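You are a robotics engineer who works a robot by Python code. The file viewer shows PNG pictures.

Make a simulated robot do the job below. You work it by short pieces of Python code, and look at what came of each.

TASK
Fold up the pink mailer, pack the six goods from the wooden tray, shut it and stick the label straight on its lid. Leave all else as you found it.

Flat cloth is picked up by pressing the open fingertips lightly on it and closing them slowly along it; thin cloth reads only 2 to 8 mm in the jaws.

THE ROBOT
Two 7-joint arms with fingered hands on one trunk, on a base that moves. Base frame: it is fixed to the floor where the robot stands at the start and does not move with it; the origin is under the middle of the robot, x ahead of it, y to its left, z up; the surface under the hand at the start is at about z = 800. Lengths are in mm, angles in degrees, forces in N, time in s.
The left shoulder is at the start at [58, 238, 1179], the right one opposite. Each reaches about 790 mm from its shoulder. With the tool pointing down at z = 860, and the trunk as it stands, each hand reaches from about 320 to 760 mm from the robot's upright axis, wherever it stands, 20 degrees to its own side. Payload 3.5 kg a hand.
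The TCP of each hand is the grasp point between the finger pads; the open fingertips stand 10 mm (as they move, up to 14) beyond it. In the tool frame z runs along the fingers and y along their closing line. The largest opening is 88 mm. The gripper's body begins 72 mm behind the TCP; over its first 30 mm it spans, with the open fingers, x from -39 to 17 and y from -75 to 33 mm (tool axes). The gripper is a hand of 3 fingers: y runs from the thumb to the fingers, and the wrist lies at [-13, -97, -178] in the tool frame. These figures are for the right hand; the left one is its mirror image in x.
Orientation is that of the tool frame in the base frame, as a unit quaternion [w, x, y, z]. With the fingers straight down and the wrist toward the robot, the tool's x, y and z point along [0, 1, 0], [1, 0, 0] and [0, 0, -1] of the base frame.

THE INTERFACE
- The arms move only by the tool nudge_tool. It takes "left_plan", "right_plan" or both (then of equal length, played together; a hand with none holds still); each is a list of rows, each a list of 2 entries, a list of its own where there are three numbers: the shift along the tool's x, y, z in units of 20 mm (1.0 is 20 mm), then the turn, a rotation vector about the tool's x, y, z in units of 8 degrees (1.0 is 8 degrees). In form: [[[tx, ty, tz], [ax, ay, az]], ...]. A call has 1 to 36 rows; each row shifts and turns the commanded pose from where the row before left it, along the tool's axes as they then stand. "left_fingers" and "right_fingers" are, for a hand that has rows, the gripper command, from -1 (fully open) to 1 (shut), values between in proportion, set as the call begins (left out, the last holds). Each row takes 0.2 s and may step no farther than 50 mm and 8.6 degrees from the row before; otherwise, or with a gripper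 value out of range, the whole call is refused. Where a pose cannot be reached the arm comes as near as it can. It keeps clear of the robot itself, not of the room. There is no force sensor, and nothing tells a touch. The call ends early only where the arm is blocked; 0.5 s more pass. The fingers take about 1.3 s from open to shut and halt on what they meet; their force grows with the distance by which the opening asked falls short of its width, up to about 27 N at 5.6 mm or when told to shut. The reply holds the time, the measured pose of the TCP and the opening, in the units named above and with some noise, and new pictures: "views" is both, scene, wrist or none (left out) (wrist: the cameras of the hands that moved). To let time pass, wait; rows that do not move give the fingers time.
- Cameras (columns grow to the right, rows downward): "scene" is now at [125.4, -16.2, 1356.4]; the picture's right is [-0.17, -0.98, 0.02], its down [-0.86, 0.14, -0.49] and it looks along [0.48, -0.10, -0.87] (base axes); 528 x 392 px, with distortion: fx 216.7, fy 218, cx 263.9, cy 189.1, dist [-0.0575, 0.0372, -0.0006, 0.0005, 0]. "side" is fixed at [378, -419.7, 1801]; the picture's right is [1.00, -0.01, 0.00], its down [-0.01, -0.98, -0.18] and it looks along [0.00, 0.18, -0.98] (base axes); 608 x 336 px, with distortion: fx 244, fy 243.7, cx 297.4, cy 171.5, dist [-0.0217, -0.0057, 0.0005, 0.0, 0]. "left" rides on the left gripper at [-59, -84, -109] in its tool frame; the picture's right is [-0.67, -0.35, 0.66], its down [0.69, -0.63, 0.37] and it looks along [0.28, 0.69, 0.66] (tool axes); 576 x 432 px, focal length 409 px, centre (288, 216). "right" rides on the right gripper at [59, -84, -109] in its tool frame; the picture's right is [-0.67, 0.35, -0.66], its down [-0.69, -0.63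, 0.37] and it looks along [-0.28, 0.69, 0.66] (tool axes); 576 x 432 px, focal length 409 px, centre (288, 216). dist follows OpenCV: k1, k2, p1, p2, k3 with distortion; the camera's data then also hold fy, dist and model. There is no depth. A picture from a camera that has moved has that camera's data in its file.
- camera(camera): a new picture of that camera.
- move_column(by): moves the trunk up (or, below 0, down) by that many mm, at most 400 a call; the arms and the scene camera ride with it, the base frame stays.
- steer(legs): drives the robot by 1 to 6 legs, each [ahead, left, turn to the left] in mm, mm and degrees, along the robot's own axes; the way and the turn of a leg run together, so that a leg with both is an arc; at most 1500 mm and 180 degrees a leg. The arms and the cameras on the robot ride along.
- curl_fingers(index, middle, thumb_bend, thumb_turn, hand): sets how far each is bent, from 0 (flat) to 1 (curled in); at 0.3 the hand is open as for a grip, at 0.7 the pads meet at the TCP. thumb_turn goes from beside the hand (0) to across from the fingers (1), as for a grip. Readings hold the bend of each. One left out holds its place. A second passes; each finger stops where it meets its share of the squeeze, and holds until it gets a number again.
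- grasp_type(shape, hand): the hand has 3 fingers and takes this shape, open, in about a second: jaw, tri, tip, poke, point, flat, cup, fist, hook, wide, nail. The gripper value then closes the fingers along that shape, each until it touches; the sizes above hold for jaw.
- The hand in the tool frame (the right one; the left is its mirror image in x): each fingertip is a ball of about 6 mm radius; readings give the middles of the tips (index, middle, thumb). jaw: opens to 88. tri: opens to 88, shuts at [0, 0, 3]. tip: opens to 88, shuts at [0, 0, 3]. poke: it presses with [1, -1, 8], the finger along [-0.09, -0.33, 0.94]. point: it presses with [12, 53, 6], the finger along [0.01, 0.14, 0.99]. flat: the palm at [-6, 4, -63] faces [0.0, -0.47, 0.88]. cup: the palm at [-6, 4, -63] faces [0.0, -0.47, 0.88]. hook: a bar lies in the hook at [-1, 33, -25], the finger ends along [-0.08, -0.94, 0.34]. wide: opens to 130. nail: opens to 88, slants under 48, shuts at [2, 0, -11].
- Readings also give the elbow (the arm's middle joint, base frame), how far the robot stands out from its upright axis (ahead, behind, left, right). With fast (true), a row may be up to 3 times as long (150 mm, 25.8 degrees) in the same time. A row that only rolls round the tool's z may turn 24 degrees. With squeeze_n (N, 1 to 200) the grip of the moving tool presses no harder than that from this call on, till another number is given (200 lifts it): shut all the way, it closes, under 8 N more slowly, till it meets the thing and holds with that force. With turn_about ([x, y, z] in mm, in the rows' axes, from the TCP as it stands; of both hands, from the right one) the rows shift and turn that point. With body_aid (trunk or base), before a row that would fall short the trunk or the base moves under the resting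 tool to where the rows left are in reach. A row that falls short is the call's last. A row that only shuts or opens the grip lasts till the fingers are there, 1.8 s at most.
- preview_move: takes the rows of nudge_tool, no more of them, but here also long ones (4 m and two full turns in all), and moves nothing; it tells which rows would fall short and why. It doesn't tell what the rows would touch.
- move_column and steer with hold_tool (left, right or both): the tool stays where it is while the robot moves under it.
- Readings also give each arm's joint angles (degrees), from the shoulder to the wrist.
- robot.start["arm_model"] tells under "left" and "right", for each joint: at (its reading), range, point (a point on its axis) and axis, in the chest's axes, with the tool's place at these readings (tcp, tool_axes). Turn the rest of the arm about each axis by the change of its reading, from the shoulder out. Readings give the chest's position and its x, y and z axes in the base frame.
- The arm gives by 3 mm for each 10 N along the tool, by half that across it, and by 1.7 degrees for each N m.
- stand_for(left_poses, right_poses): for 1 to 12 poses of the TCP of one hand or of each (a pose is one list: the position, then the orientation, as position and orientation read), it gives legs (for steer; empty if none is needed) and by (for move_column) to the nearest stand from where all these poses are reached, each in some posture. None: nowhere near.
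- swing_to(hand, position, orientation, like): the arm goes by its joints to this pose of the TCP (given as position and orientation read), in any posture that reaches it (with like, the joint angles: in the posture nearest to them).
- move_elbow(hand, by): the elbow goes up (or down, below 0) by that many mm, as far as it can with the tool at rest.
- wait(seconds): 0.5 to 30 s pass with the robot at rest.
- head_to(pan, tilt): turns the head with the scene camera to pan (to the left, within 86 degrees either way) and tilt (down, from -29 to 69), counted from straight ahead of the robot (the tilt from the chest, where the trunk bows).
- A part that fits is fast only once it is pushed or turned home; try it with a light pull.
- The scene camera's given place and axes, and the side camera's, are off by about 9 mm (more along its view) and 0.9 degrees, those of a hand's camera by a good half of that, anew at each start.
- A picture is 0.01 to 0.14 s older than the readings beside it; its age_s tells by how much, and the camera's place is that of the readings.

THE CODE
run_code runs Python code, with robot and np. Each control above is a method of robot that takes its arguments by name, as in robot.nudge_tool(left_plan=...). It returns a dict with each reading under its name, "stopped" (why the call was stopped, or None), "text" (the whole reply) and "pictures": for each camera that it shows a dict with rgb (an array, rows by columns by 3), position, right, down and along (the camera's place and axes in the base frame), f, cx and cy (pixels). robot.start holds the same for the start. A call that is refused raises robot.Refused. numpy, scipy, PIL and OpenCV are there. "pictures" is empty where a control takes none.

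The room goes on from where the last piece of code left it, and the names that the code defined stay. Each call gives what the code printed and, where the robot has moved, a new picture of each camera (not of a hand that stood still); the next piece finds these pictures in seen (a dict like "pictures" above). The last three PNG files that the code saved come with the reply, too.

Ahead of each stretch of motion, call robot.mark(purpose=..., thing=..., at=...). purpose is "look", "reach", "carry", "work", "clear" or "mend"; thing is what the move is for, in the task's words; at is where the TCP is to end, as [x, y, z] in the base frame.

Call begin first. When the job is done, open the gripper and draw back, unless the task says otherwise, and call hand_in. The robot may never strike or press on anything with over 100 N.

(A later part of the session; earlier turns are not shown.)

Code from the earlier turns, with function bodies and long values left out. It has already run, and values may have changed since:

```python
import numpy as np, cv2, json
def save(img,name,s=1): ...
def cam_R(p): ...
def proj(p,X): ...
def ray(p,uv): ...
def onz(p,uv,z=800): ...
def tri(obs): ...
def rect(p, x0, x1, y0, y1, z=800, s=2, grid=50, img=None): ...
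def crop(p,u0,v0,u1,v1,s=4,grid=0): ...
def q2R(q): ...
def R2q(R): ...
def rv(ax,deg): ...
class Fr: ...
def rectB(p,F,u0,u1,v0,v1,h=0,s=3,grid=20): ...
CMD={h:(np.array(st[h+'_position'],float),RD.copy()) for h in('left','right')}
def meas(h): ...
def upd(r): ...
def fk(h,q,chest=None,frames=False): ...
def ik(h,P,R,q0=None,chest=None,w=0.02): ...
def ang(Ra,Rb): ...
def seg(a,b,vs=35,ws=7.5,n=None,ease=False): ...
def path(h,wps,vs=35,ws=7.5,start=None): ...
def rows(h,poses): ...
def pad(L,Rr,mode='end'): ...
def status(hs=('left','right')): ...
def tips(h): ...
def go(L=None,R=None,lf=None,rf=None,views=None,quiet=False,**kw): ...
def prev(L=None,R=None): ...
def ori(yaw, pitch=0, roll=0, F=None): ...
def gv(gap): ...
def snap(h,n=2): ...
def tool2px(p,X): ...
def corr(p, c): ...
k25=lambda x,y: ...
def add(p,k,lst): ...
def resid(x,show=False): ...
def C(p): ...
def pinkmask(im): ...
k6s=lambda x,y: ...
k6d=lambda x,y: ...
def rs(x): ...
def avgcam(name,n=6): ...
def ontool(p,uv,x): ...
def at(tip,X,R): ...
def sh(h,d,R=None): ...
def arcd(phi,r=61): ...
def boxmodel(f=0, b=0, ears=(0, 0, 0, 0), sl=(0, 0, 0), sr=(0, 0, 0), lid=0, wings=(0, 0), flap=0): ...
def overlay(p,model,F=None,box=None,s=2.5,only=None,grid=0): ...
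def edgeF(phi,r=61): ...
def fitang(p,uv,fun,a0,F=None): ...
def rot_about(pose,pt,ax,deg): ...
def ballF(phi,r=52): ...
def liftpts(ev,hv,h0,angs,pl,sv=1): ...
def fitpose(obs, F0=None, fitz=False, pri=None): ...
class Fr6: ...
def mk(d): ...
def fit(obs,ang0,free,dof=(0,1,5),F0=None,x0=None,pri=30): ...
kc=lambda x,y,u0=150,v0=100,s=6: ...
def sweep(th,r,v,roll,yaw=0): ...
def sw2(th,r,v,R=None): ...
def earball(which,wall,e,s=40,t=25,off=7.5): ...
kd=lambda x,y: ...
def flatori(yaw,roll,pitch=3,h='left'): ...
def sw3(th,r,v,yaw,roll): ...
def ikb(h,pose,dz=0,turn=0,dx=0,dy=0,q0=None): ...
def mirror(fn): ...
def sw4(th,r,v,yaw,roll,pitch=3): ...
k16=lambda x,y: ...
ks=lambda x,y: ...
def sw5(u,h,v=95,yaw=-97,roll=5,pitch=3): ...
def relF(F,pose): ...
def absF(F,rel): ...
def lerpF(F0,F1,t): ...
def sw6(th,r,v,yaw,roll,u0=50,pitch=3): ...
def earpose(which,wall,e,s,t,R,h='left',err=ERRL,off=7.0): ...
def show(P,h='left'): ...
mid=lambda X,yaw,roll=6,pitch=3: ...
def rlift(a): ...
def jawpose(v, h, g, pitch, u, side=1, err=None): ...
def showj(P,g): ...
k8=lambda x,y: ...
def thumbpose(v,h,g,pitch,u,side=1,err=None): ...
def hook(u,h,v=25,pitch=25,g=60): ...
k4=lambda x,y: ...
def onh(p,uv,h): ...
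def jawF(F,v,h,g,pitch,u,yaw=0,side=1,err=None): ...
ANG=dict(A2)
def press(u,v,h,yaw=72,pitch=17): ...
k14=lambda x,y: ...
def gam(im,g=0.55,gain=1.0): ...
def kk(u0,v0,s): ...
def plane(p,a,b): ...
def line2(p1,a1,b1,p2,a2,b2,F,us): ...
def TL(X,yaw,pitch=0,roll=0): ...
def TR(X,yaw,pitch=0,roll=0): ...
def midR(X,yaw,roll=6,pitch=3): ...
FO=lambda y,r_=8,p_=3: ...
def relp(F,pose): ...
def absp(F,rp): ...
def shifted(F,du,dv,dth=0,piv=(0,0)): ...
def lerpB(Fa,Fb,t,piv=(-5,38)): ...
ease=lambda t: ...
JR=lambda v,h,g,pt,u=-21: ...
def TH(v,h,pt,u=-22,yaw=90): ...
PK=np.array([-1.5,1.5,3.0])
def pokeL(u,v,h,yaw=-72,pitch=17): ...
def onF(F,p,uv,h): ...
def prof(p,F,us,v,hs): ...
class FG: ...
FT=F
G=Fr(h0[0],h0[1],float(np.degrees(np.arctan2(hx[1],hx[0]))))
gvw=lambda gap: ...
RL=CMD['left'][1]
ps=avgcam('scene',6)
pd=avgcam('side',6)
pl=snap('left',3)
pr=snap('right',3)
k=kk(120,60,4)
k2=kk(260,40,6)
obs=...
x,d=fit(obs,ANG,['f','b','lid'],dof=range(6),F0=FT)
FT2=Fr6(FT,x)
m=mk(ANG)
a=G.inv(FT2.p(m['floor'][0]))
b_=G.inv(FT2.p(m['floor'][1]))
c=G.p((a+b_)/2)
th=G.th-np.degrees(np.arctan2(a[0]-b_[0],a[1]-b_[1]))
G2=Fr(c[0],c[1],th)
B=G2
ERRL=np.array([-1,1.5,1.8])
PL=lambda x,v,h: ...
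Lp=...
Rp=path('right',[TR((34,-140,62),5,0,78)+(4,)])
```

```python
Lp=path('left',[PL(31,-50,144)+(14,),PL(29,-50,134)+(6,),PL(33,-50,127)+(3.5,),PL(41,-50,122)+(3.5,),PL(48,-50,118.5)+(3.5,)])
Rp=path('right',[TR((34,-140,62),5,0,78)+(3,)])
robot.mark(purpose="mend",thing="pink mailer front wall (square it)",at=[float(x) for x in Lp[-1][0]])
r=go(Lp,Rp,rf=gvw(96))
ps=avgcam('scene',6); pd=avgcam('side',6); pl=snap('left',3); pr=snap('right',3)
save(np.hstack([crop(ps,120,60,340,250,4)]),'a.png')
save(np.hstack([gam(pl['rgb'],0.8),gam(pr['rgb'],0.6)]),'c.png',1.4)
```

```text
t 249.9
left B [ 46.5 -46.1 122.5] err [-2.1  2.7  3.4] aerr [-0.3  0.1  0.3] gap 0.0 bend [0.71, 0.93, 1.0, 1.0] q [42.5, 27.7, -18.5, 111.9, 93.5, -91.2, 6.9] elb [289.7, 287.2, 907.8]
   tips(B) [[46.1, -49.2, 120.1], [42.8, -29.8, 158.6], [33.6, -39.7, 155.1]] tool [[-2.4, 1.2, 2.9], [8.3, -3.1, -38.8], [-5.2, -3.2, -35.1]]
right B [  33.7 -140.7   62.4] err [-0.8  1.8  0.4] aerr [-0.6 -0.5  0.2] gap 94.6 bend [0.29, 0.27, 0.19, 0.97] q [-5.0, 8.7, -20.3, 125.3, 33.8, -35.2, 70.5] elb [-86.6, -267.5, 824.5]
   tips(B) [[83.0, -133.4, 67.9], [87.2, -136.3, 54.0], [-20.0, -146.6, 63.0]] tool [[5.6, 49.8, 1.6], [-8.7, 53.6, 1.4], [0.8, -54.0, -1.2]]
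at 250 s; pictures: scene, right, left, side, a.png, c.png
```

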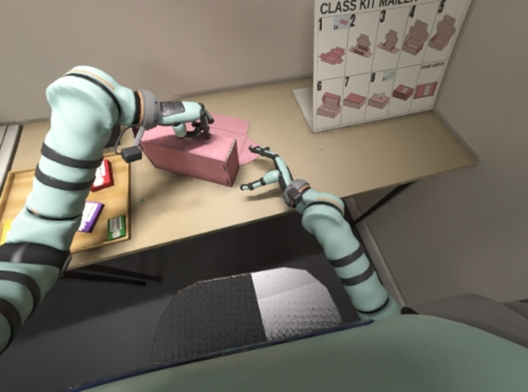

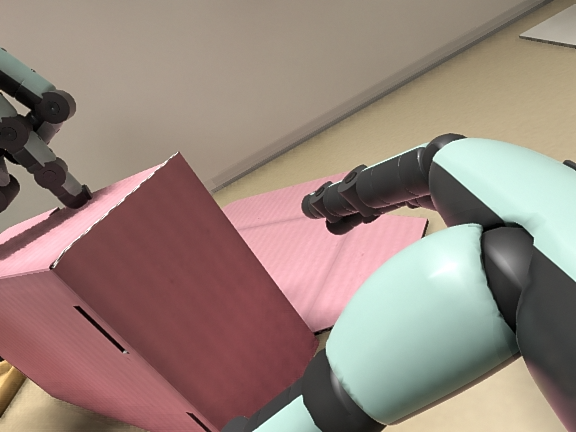

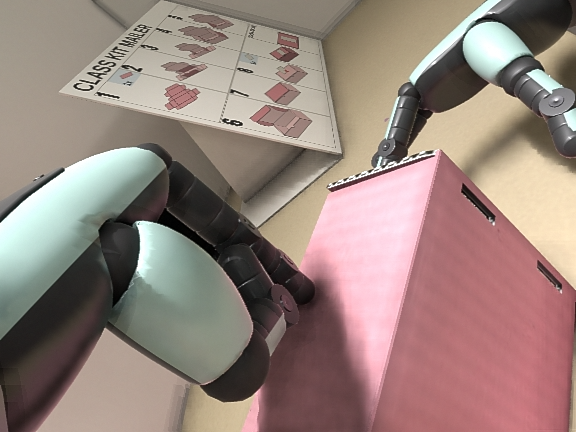

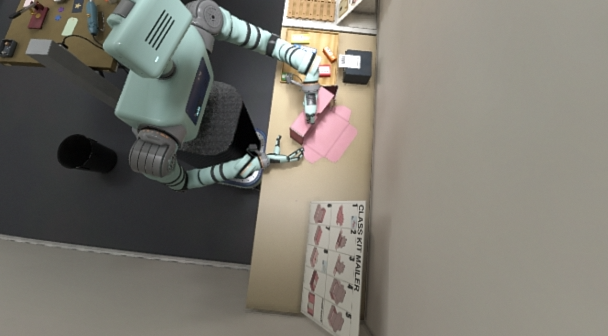

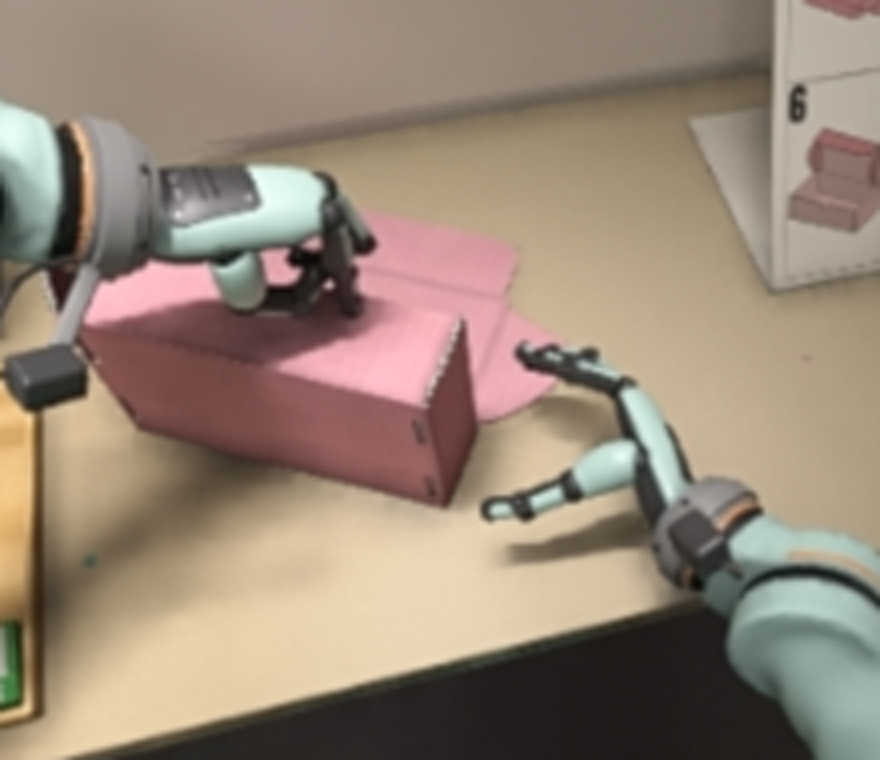

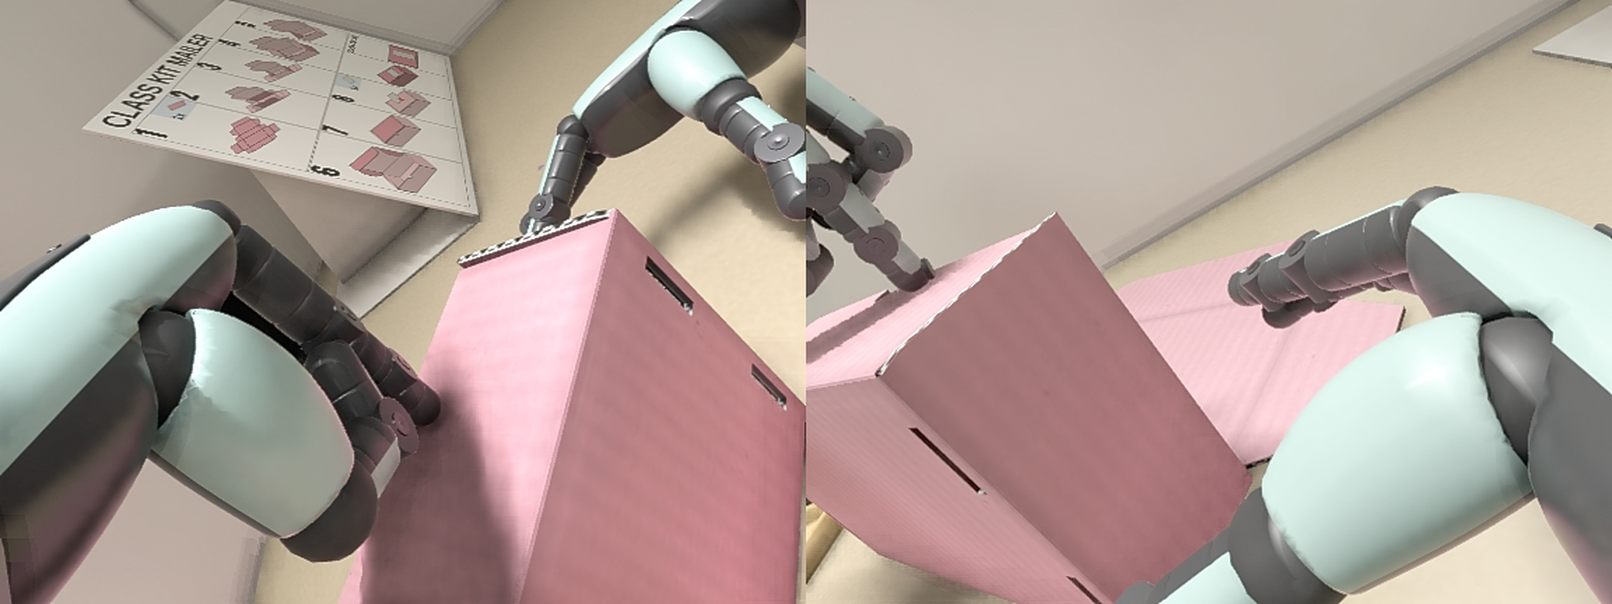

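```python
obs=[(ps,k(461,318),'outerR',2),(ps,k(426,402),'floor',2),(ps,k(447,505),'floor',1),(ps,k(138,427),'floor',0),(ps,k(476,421),'outerR',1),
(pr,(179,152),'outerR',2),(pr,(52,268),'floor',2),(pl,(328,186),'outerR',2),(pl,(439,151),'floor',2),(pl,(331,191),'front',9),
(pd,k2(533,492),'lid',1),(pd,k2(385,708),'lid',2),(pd,k2(420,418),'lid',0),(pd,k2(255,605),'lid',3)]
x,d=fit(obs,ANG,['f','b'],dof=range(6),F0=FT2)
FT3=Fr6(FT2,x); ANG.update(d); m=mk(ANG)
for n,i in(('floor',0),('floor',1),('floor',2),('floor',3),('front',1),('front',9),('outerR',1),('outerR',2),('lid',0),('lid',3),('lid',1),('lid',2)): print(n,i,B.inv(FT3.p(m[n][i])).round(1))
pl0=snap('left',8); pr0=snap('right',8)
save(np.hstack([overlay(pl,m,FT3,None,1.4,only=['front','floor','slot','outerR']),overlay(pr,m,FT3,None,1.4,only=['front','floor','outerR','slot'])]),'b.png')
save(np.hstack([crop(gam(pl0['rgb'],0.5),446,170,576,310,6),crop(gam(pr0['rgb'],0.5),60,292,220,432,6)]),'c.png')
```

```text
pose [-2.3  0.4  8.5 -0.1  8.2  0.7] {'f': 93.2, 'b': 90.6} res [2.1 1.6 0.2 0.5 1.2 0.5 1.8 2.2 1.6 1.  0.9 0.9 2.4 2.8]
floor 0 [ -0.4 108.4   3.8]
floor 1 [   0.5 -106.2    3.4]
floor 2 [   0.2 -106.4  116.4]
floor 3 [ -0.8 108.2 116.8]
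front 1 [ 59.7 105.7 113.2]
front 9 [  60.6 -103.3  112.8]
outerR 1 [  62.9 -105.6    3.1]
outerR 2 [  62.6 -105.8  117. ]
lid 0 [59.8 98.4  4.8]
lid 3 [ 60.7 -95.6   4.5]
lid 1 [168.3  98.9   2. ]
lid 2 [169.1 -95.1   1.6]
at 250 s; pictures: b.png, c.png
```

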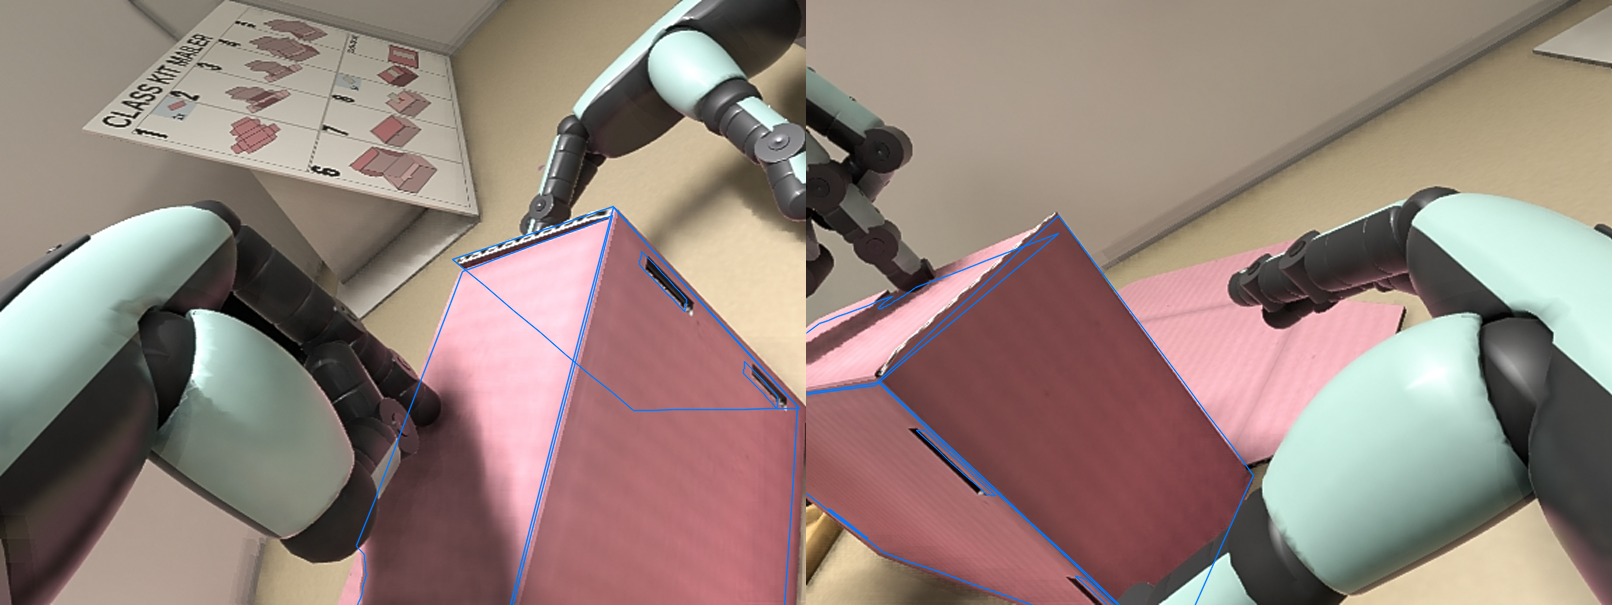

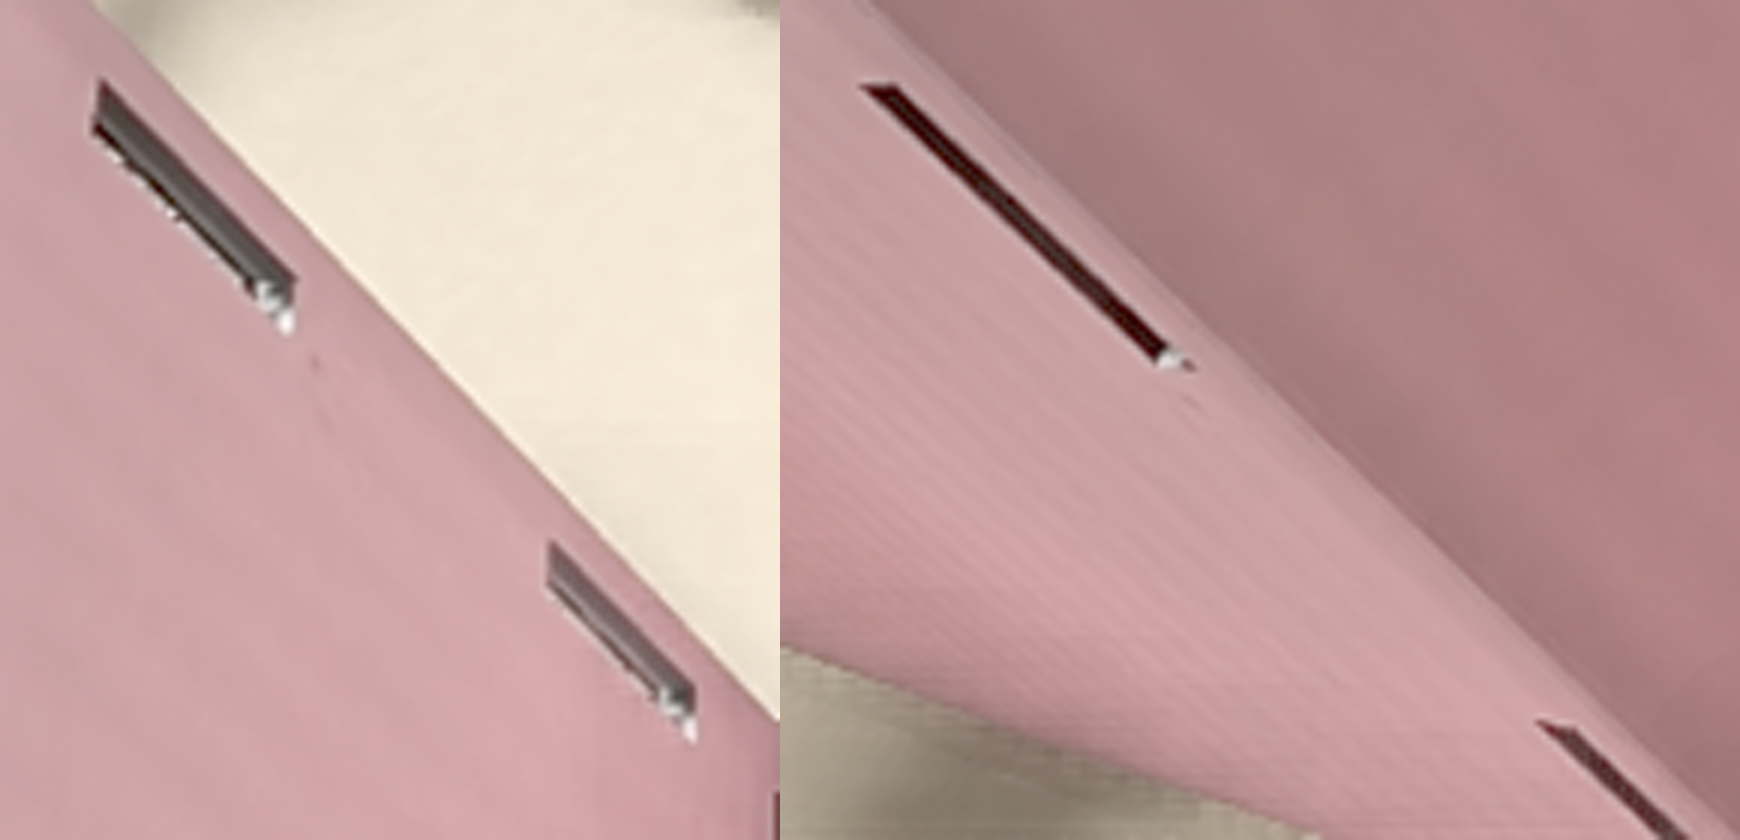

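```python
ERRR=np.array([-0.8,1.5,0.4])
Rp=path('right',[TR((33,-112,62),5,0,78)+(14,),TR((32.5,-98,62),5,0,78)+(7,)])
robot.mark(purpose="mend",thing="pink mailer right wall (seat its tabs)",at=[float(x) for x in Rp[-1][0]])
r=go(None,Rp,rf=gvw(86))
pr=snap('right',3); pl=snap('left',3)
save(np.hstack([gam(pl['rgb'],0.8),gam(pr['rgb'],0.6)]),'c.png',1.4)
```

```text
t 251.5
right B [ 31.6 -96.4  60.1] err [-1.7  3.1 -1.5] aerr [-0.6 -0.5  0.2] gap 81.8 bend [0.31, 0.31, 0.34, 0.97] q [0.6, 6.0, -25.4, 120.6, 21.6, -34.9, 80.3] elb [-54.3, -258.1, 819.8]
   tips(B) [[79.0, -87.4, 64.6], [80.6, -91.3, 51.2], [-17.5, -98.5, 59.3]] tool [[5.0, 48.1, 3.7], [-8.9, 49.2, 2.7], [0.1, -49.1, 2.4]]
at 251 s; pictures: scene, right, side, c.png
```

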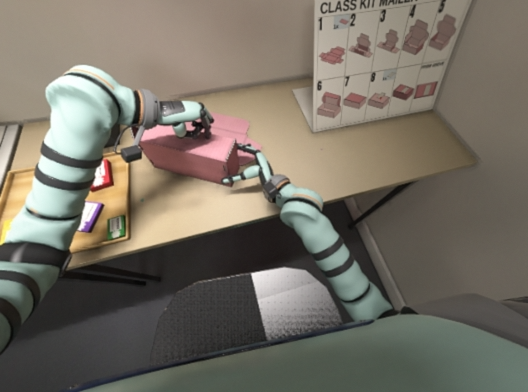

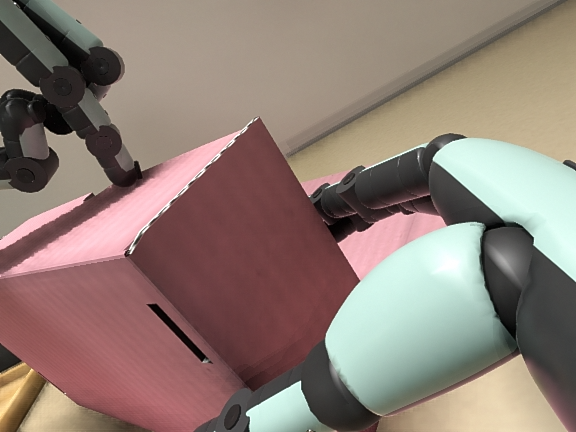

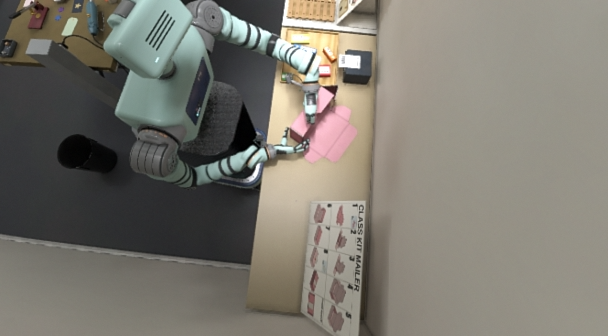

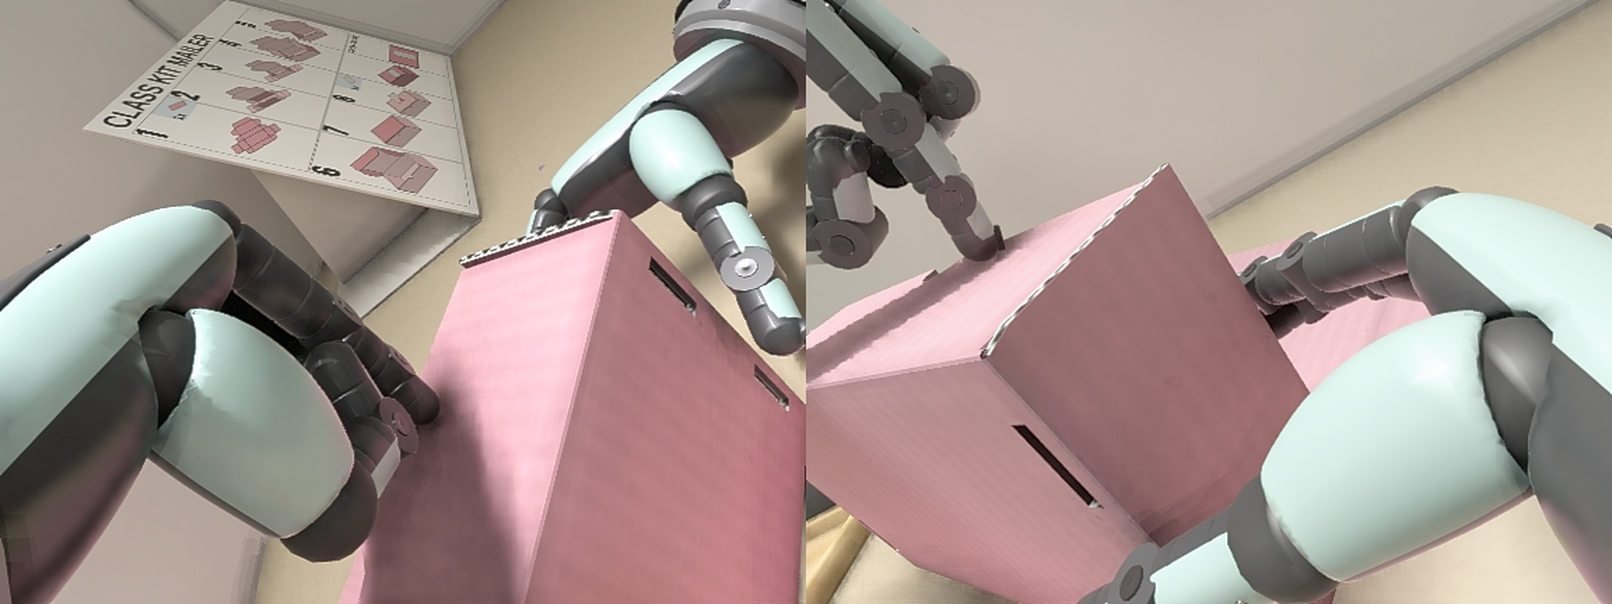

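```python
Rp=path('right',[TR((33,-101,62.5),5,0,78)+(1.0,)]); Rp+= [Rp[-1]]*2
r=go(None,Rp,rf=gvw(54),squeeze_n=25)
status(['left'])
pl1=snap('left',8); pr1=snap('right',8)
save(np.hstack([gam(pl1['rgb'],0.8),gam(pr1['rgb'],0.6)]),'b.png',1.4)
save(np.hstack([crop(gam(pl1['rgb'],0.5),446,170,576,310,6),crop(gam(pr1['rgb'],0.5),100,252,260,392,6)]),'c.png')
```

```text
t 253.8
right B [ 32.2 -97.8  63.2] err [-1.6  4.7  1.1] aerr [-0.6 -0.3  0.1] gap 56.0 bend [0.43, 0.45, 0.46, 1.0] q [0.3, 6.3, -25.3, 121.1, 21.9, -35.1, 80.4] elb [-56.2, -261.1, 818.8]
   tips(B) [[66.2, -89.8, 67.8], [65.2, -93.9, 53.5], [-0.1, -97.7, 62.3]] tool [[5.4, 34.6, 3.9], [-9.4, 33.1, 3.1], [-0.1, -32.2, 3.1]]
left B [ 47.1 -46.1 122.7] err [-1.4  2.7  3.6] aerr [-0.3  0.1  0.3] gap 0.0 bend [0.71, 0.93, 1.0, 1.0] q [42.7, 27.6, -18.5, 112.0, 93.4, -91.1, 7.1] elb [284.6, 285.0, 911.8]
   tips(B) [[47.1, -49.6, 120.4], [43.4, -29.8, 158.8], [35.2, -39.3, 154.9]] tool [[-2.4, 1.8, 3.0], [8.3, -3.1, -38.8], [-4.2, -3.0, -34.6]]
at 254 s; pictures: scene, right, side, b.png, c.png
```

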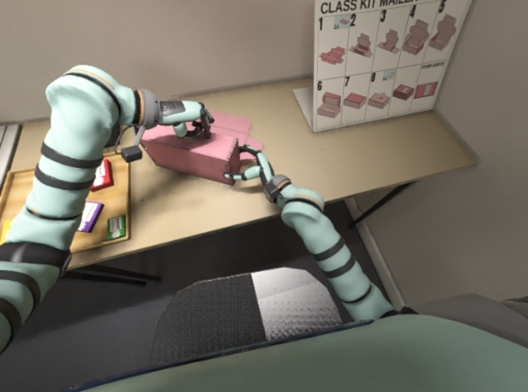

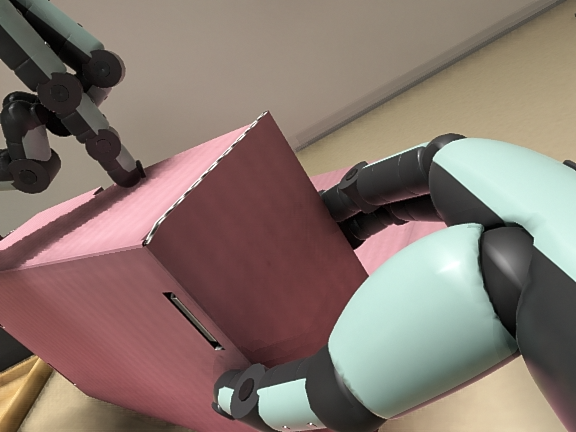

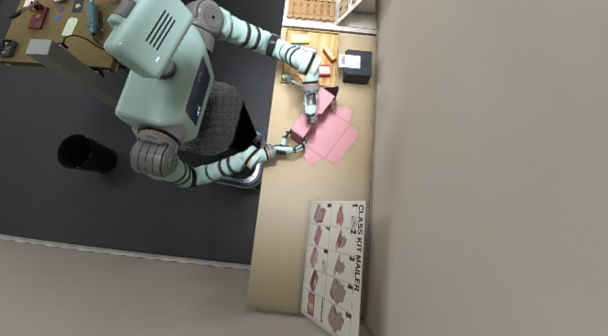

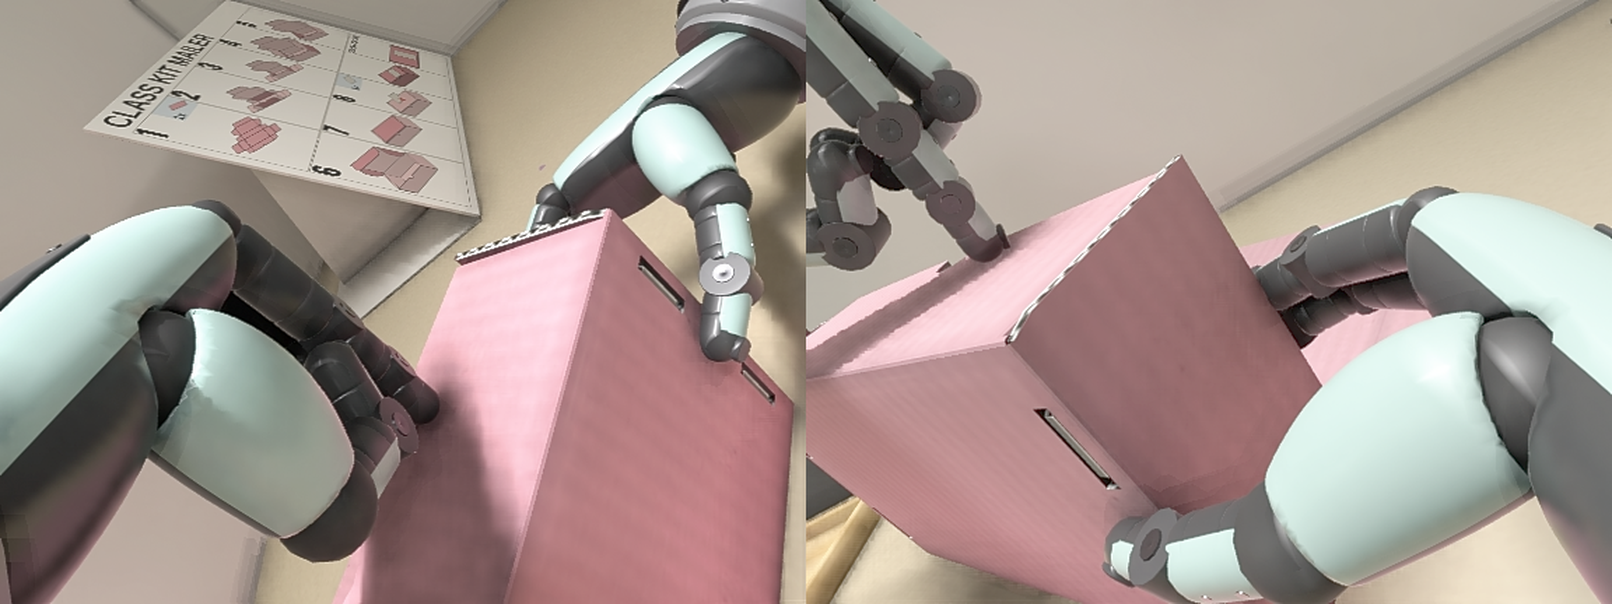

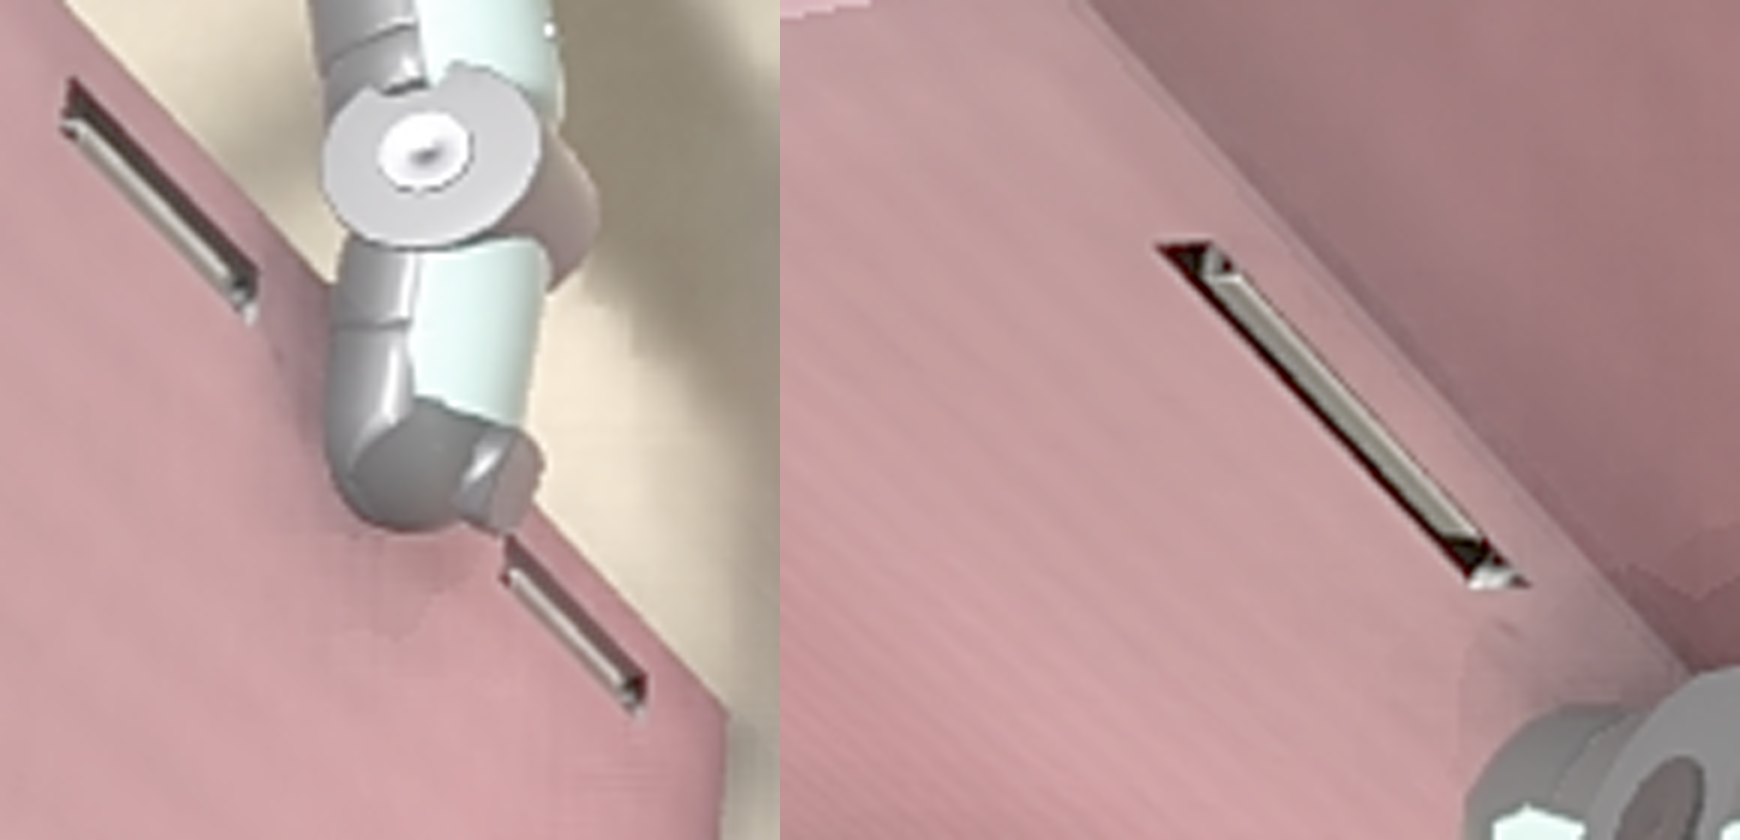

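```python
Rp=path('right',[TR((35,-104,63),5,0,78)+(1.5,),TR((36,-132,68),5,0,76)+(10,)])
Lp=[CMD['left']]*3+path('left',[PL(42,-48,128)+(6,),PL(40,-40,150)+(12,)])
robot.mark(purpose="clear",thing="pink mailer right wall",at=[float(x) for x in Rp[-1][0]])
r=go(Lp,Rp,rf=gvw(84))
ps=avgcam('scene',6); pd=avgcam('side',6)
pl1=snap('left',8); pr1=snap('right',8)
save(np.hstack([crop(ps,120,60,340,250,4)]),'a.png')
save(np.hstack([gam(pl1['rgb'],0.8),gam(pr1['rgb'],0.6)]),'b.png',1.4)
```

```text
t 255.7
left B [ 38.6 -36.8 150.4] err [-1.9  2.  -0.2] aerr [-0.1  0.1  0.4] gap 0.0 bend [0.72, 0.93, 1.0, 1.0] q [45.4, 31.4, -17.5, 114.4, 97.9, -92.8, 11.4] elb [299.5, 297.8, 926.7]
   tips(B) [[36.4, -36.6, 147.7], [35.0, -20.6, 186.6], [26.7, -30.4, 181.8]] tool [[-1.5, -2.4, 2.1], [8.3, -3.1, -38.8], [-4.4, -3.1, -33.8]]
right B [  35.3 -129.8   67.3] err [-1.5  3.7 -0.3] aerr [-0.3  0.1  0.1] gap 86.0 bend [0.32, 0.32, 0.33, 0.98] q [-0.5, 13.1, -24.1, 126.4, 23.6, -38.1, 85.7] elb [-67.8, -295.7, 825.3]
   tips(B) [[83.2, -121.0, 71.4], [82.4, -125.1, 57.9], [-13.5, -132.0, 67.7]] tool [[5.2, 48.4, 3.4], [-8.9, 47.3, 2.8], [0.8, -48.8, 2.1]]
at 256 s; pictures: scene, right, left, side, a.png, b.png
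```

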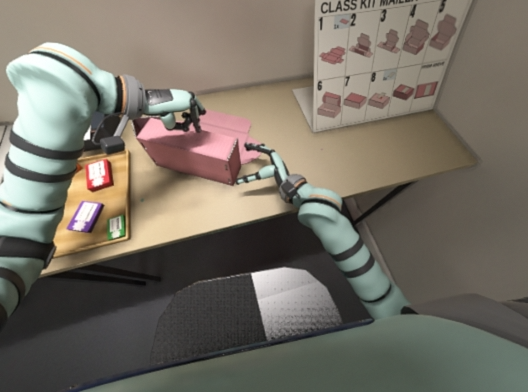

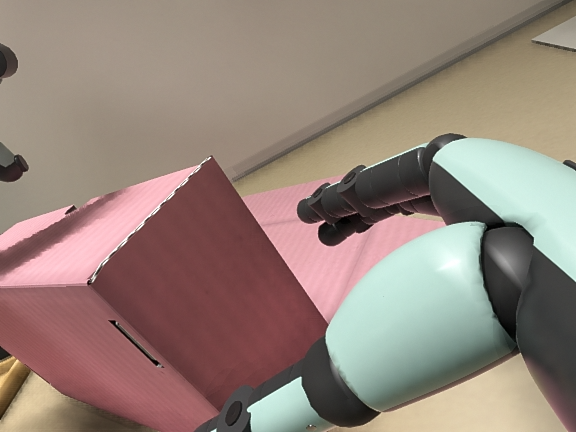

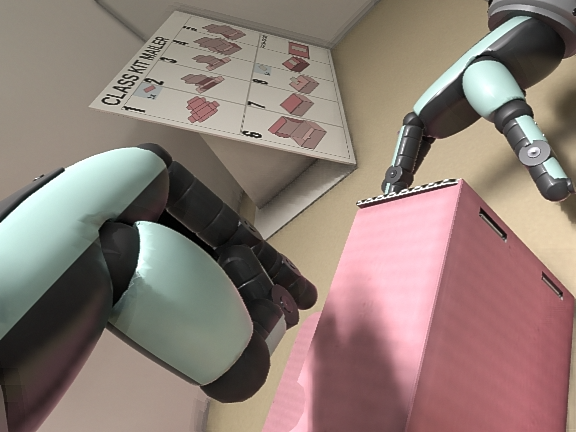

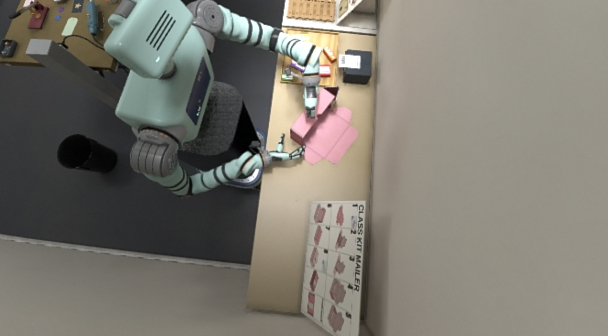

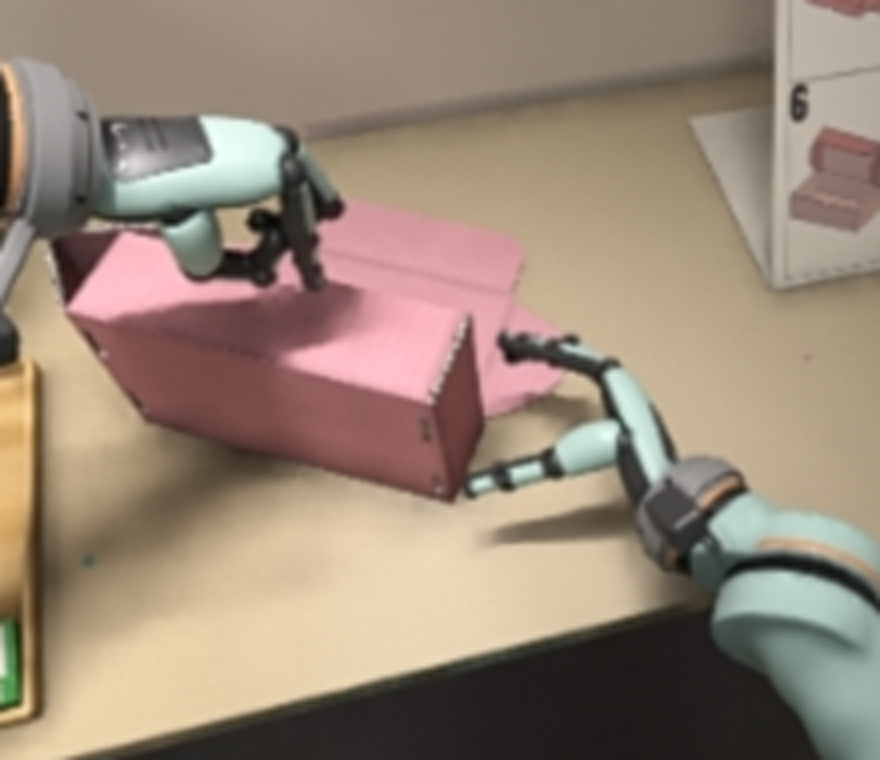

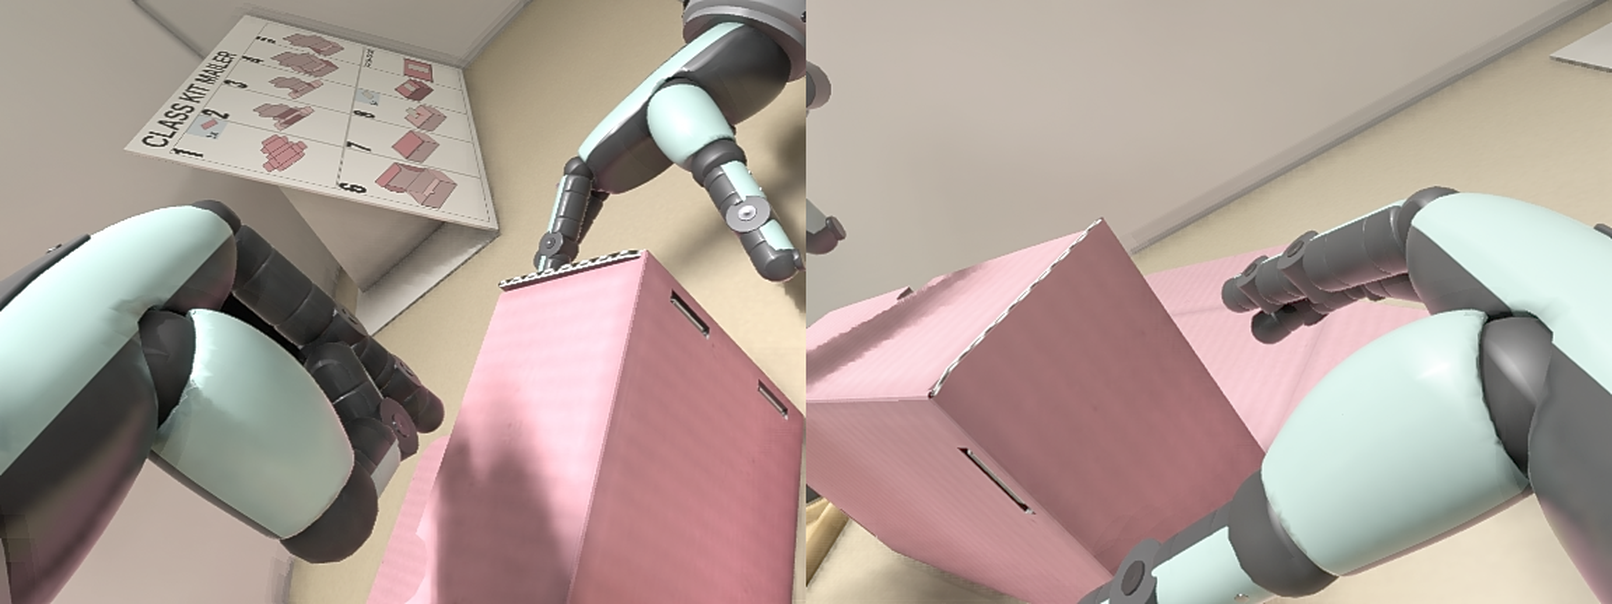

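```python
save(crop(pd,280,70,380,180,8),'b.png')
obs=[(ps,k(468,315),'outerR',2),(ps,k(434,400),'floor',2),(ps,k(453,499),'floor',1),(ps,k(147,421),'floor',0),(ps,k(485,416),'outerR',1),(ps,k(69,310),'floor',3),(ps,k(123,232),'front',1),
(pr1,(211,156),'outerR',2),(pr1,(88,284),'floor',2),(pl1,(357,203),'outerR',2),(pl1,(462,180),'floor',2),(pl1,(359,208),'front',9),(ps,k(50,236),'outerL',2)]
x,d=fit(obs,ANG,['f','b','l1'],dof=range(6),F0=FT3)
FT4=Fr6(FT3,x); ANG.update(d); ANG.update(r2=90,r3=90); m=mk(ANG)
for n,i in(('floor',0),('floor',1),('floor',2),('floor',3),('front',1),('front',9),('outerR',1),('outerR',2),('outerL',2),('lid',0),('lid',3),('lid',1),('lid',2)): print(n,i,B.inv(FT4.p(m[n][i])).round(1))
save(overlay(pd,m,FT4,(280,70,380,180),8),'c.png')
save(np.hstack([crop(gam(pl1['rgb'],0.5),456,190,576,310,6),crop(gam(pr1['rgb'],0.5),80,280,200,400,6)]),'a.png')
```

```text
pose [ 3.3 -2.2  5.4  1.  -0.5 -0.9] {'f': 91.0, 'b': 90.6, 'l1': 51.8} res [2.  2.3 1.  1.4 1.8 1.9 0.5 0.2 0.8 1.1 0.6 0.6 2. ]
floor 0 [  7.4 105.4  -1.3]
floor 1 [   4.6 -109.2    1.8]
floor 2 [   3.2 -107.6  114.8]
floor 3 [  6.  107.  111.7]
front 1 [ 66.6 103.4 111.2]
front 9 [  63.9 -105.6  114.1]
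outerR 1 [  67.  -109.7    2.1]
outerR 2 [  65.6 -108.1  116.1]
outerL 2 [ 55.7 144.9 112.3]
lid 0 [67.5 94.3  0.5]
lid 3 [ 64.9 -99.7   3.3]
lid 1 [175.9  92.8  -1.3]
lid 2 [ 173.4 -101.1    1.5]
at 256 s; pictures: b.png, c.png, a.png
```

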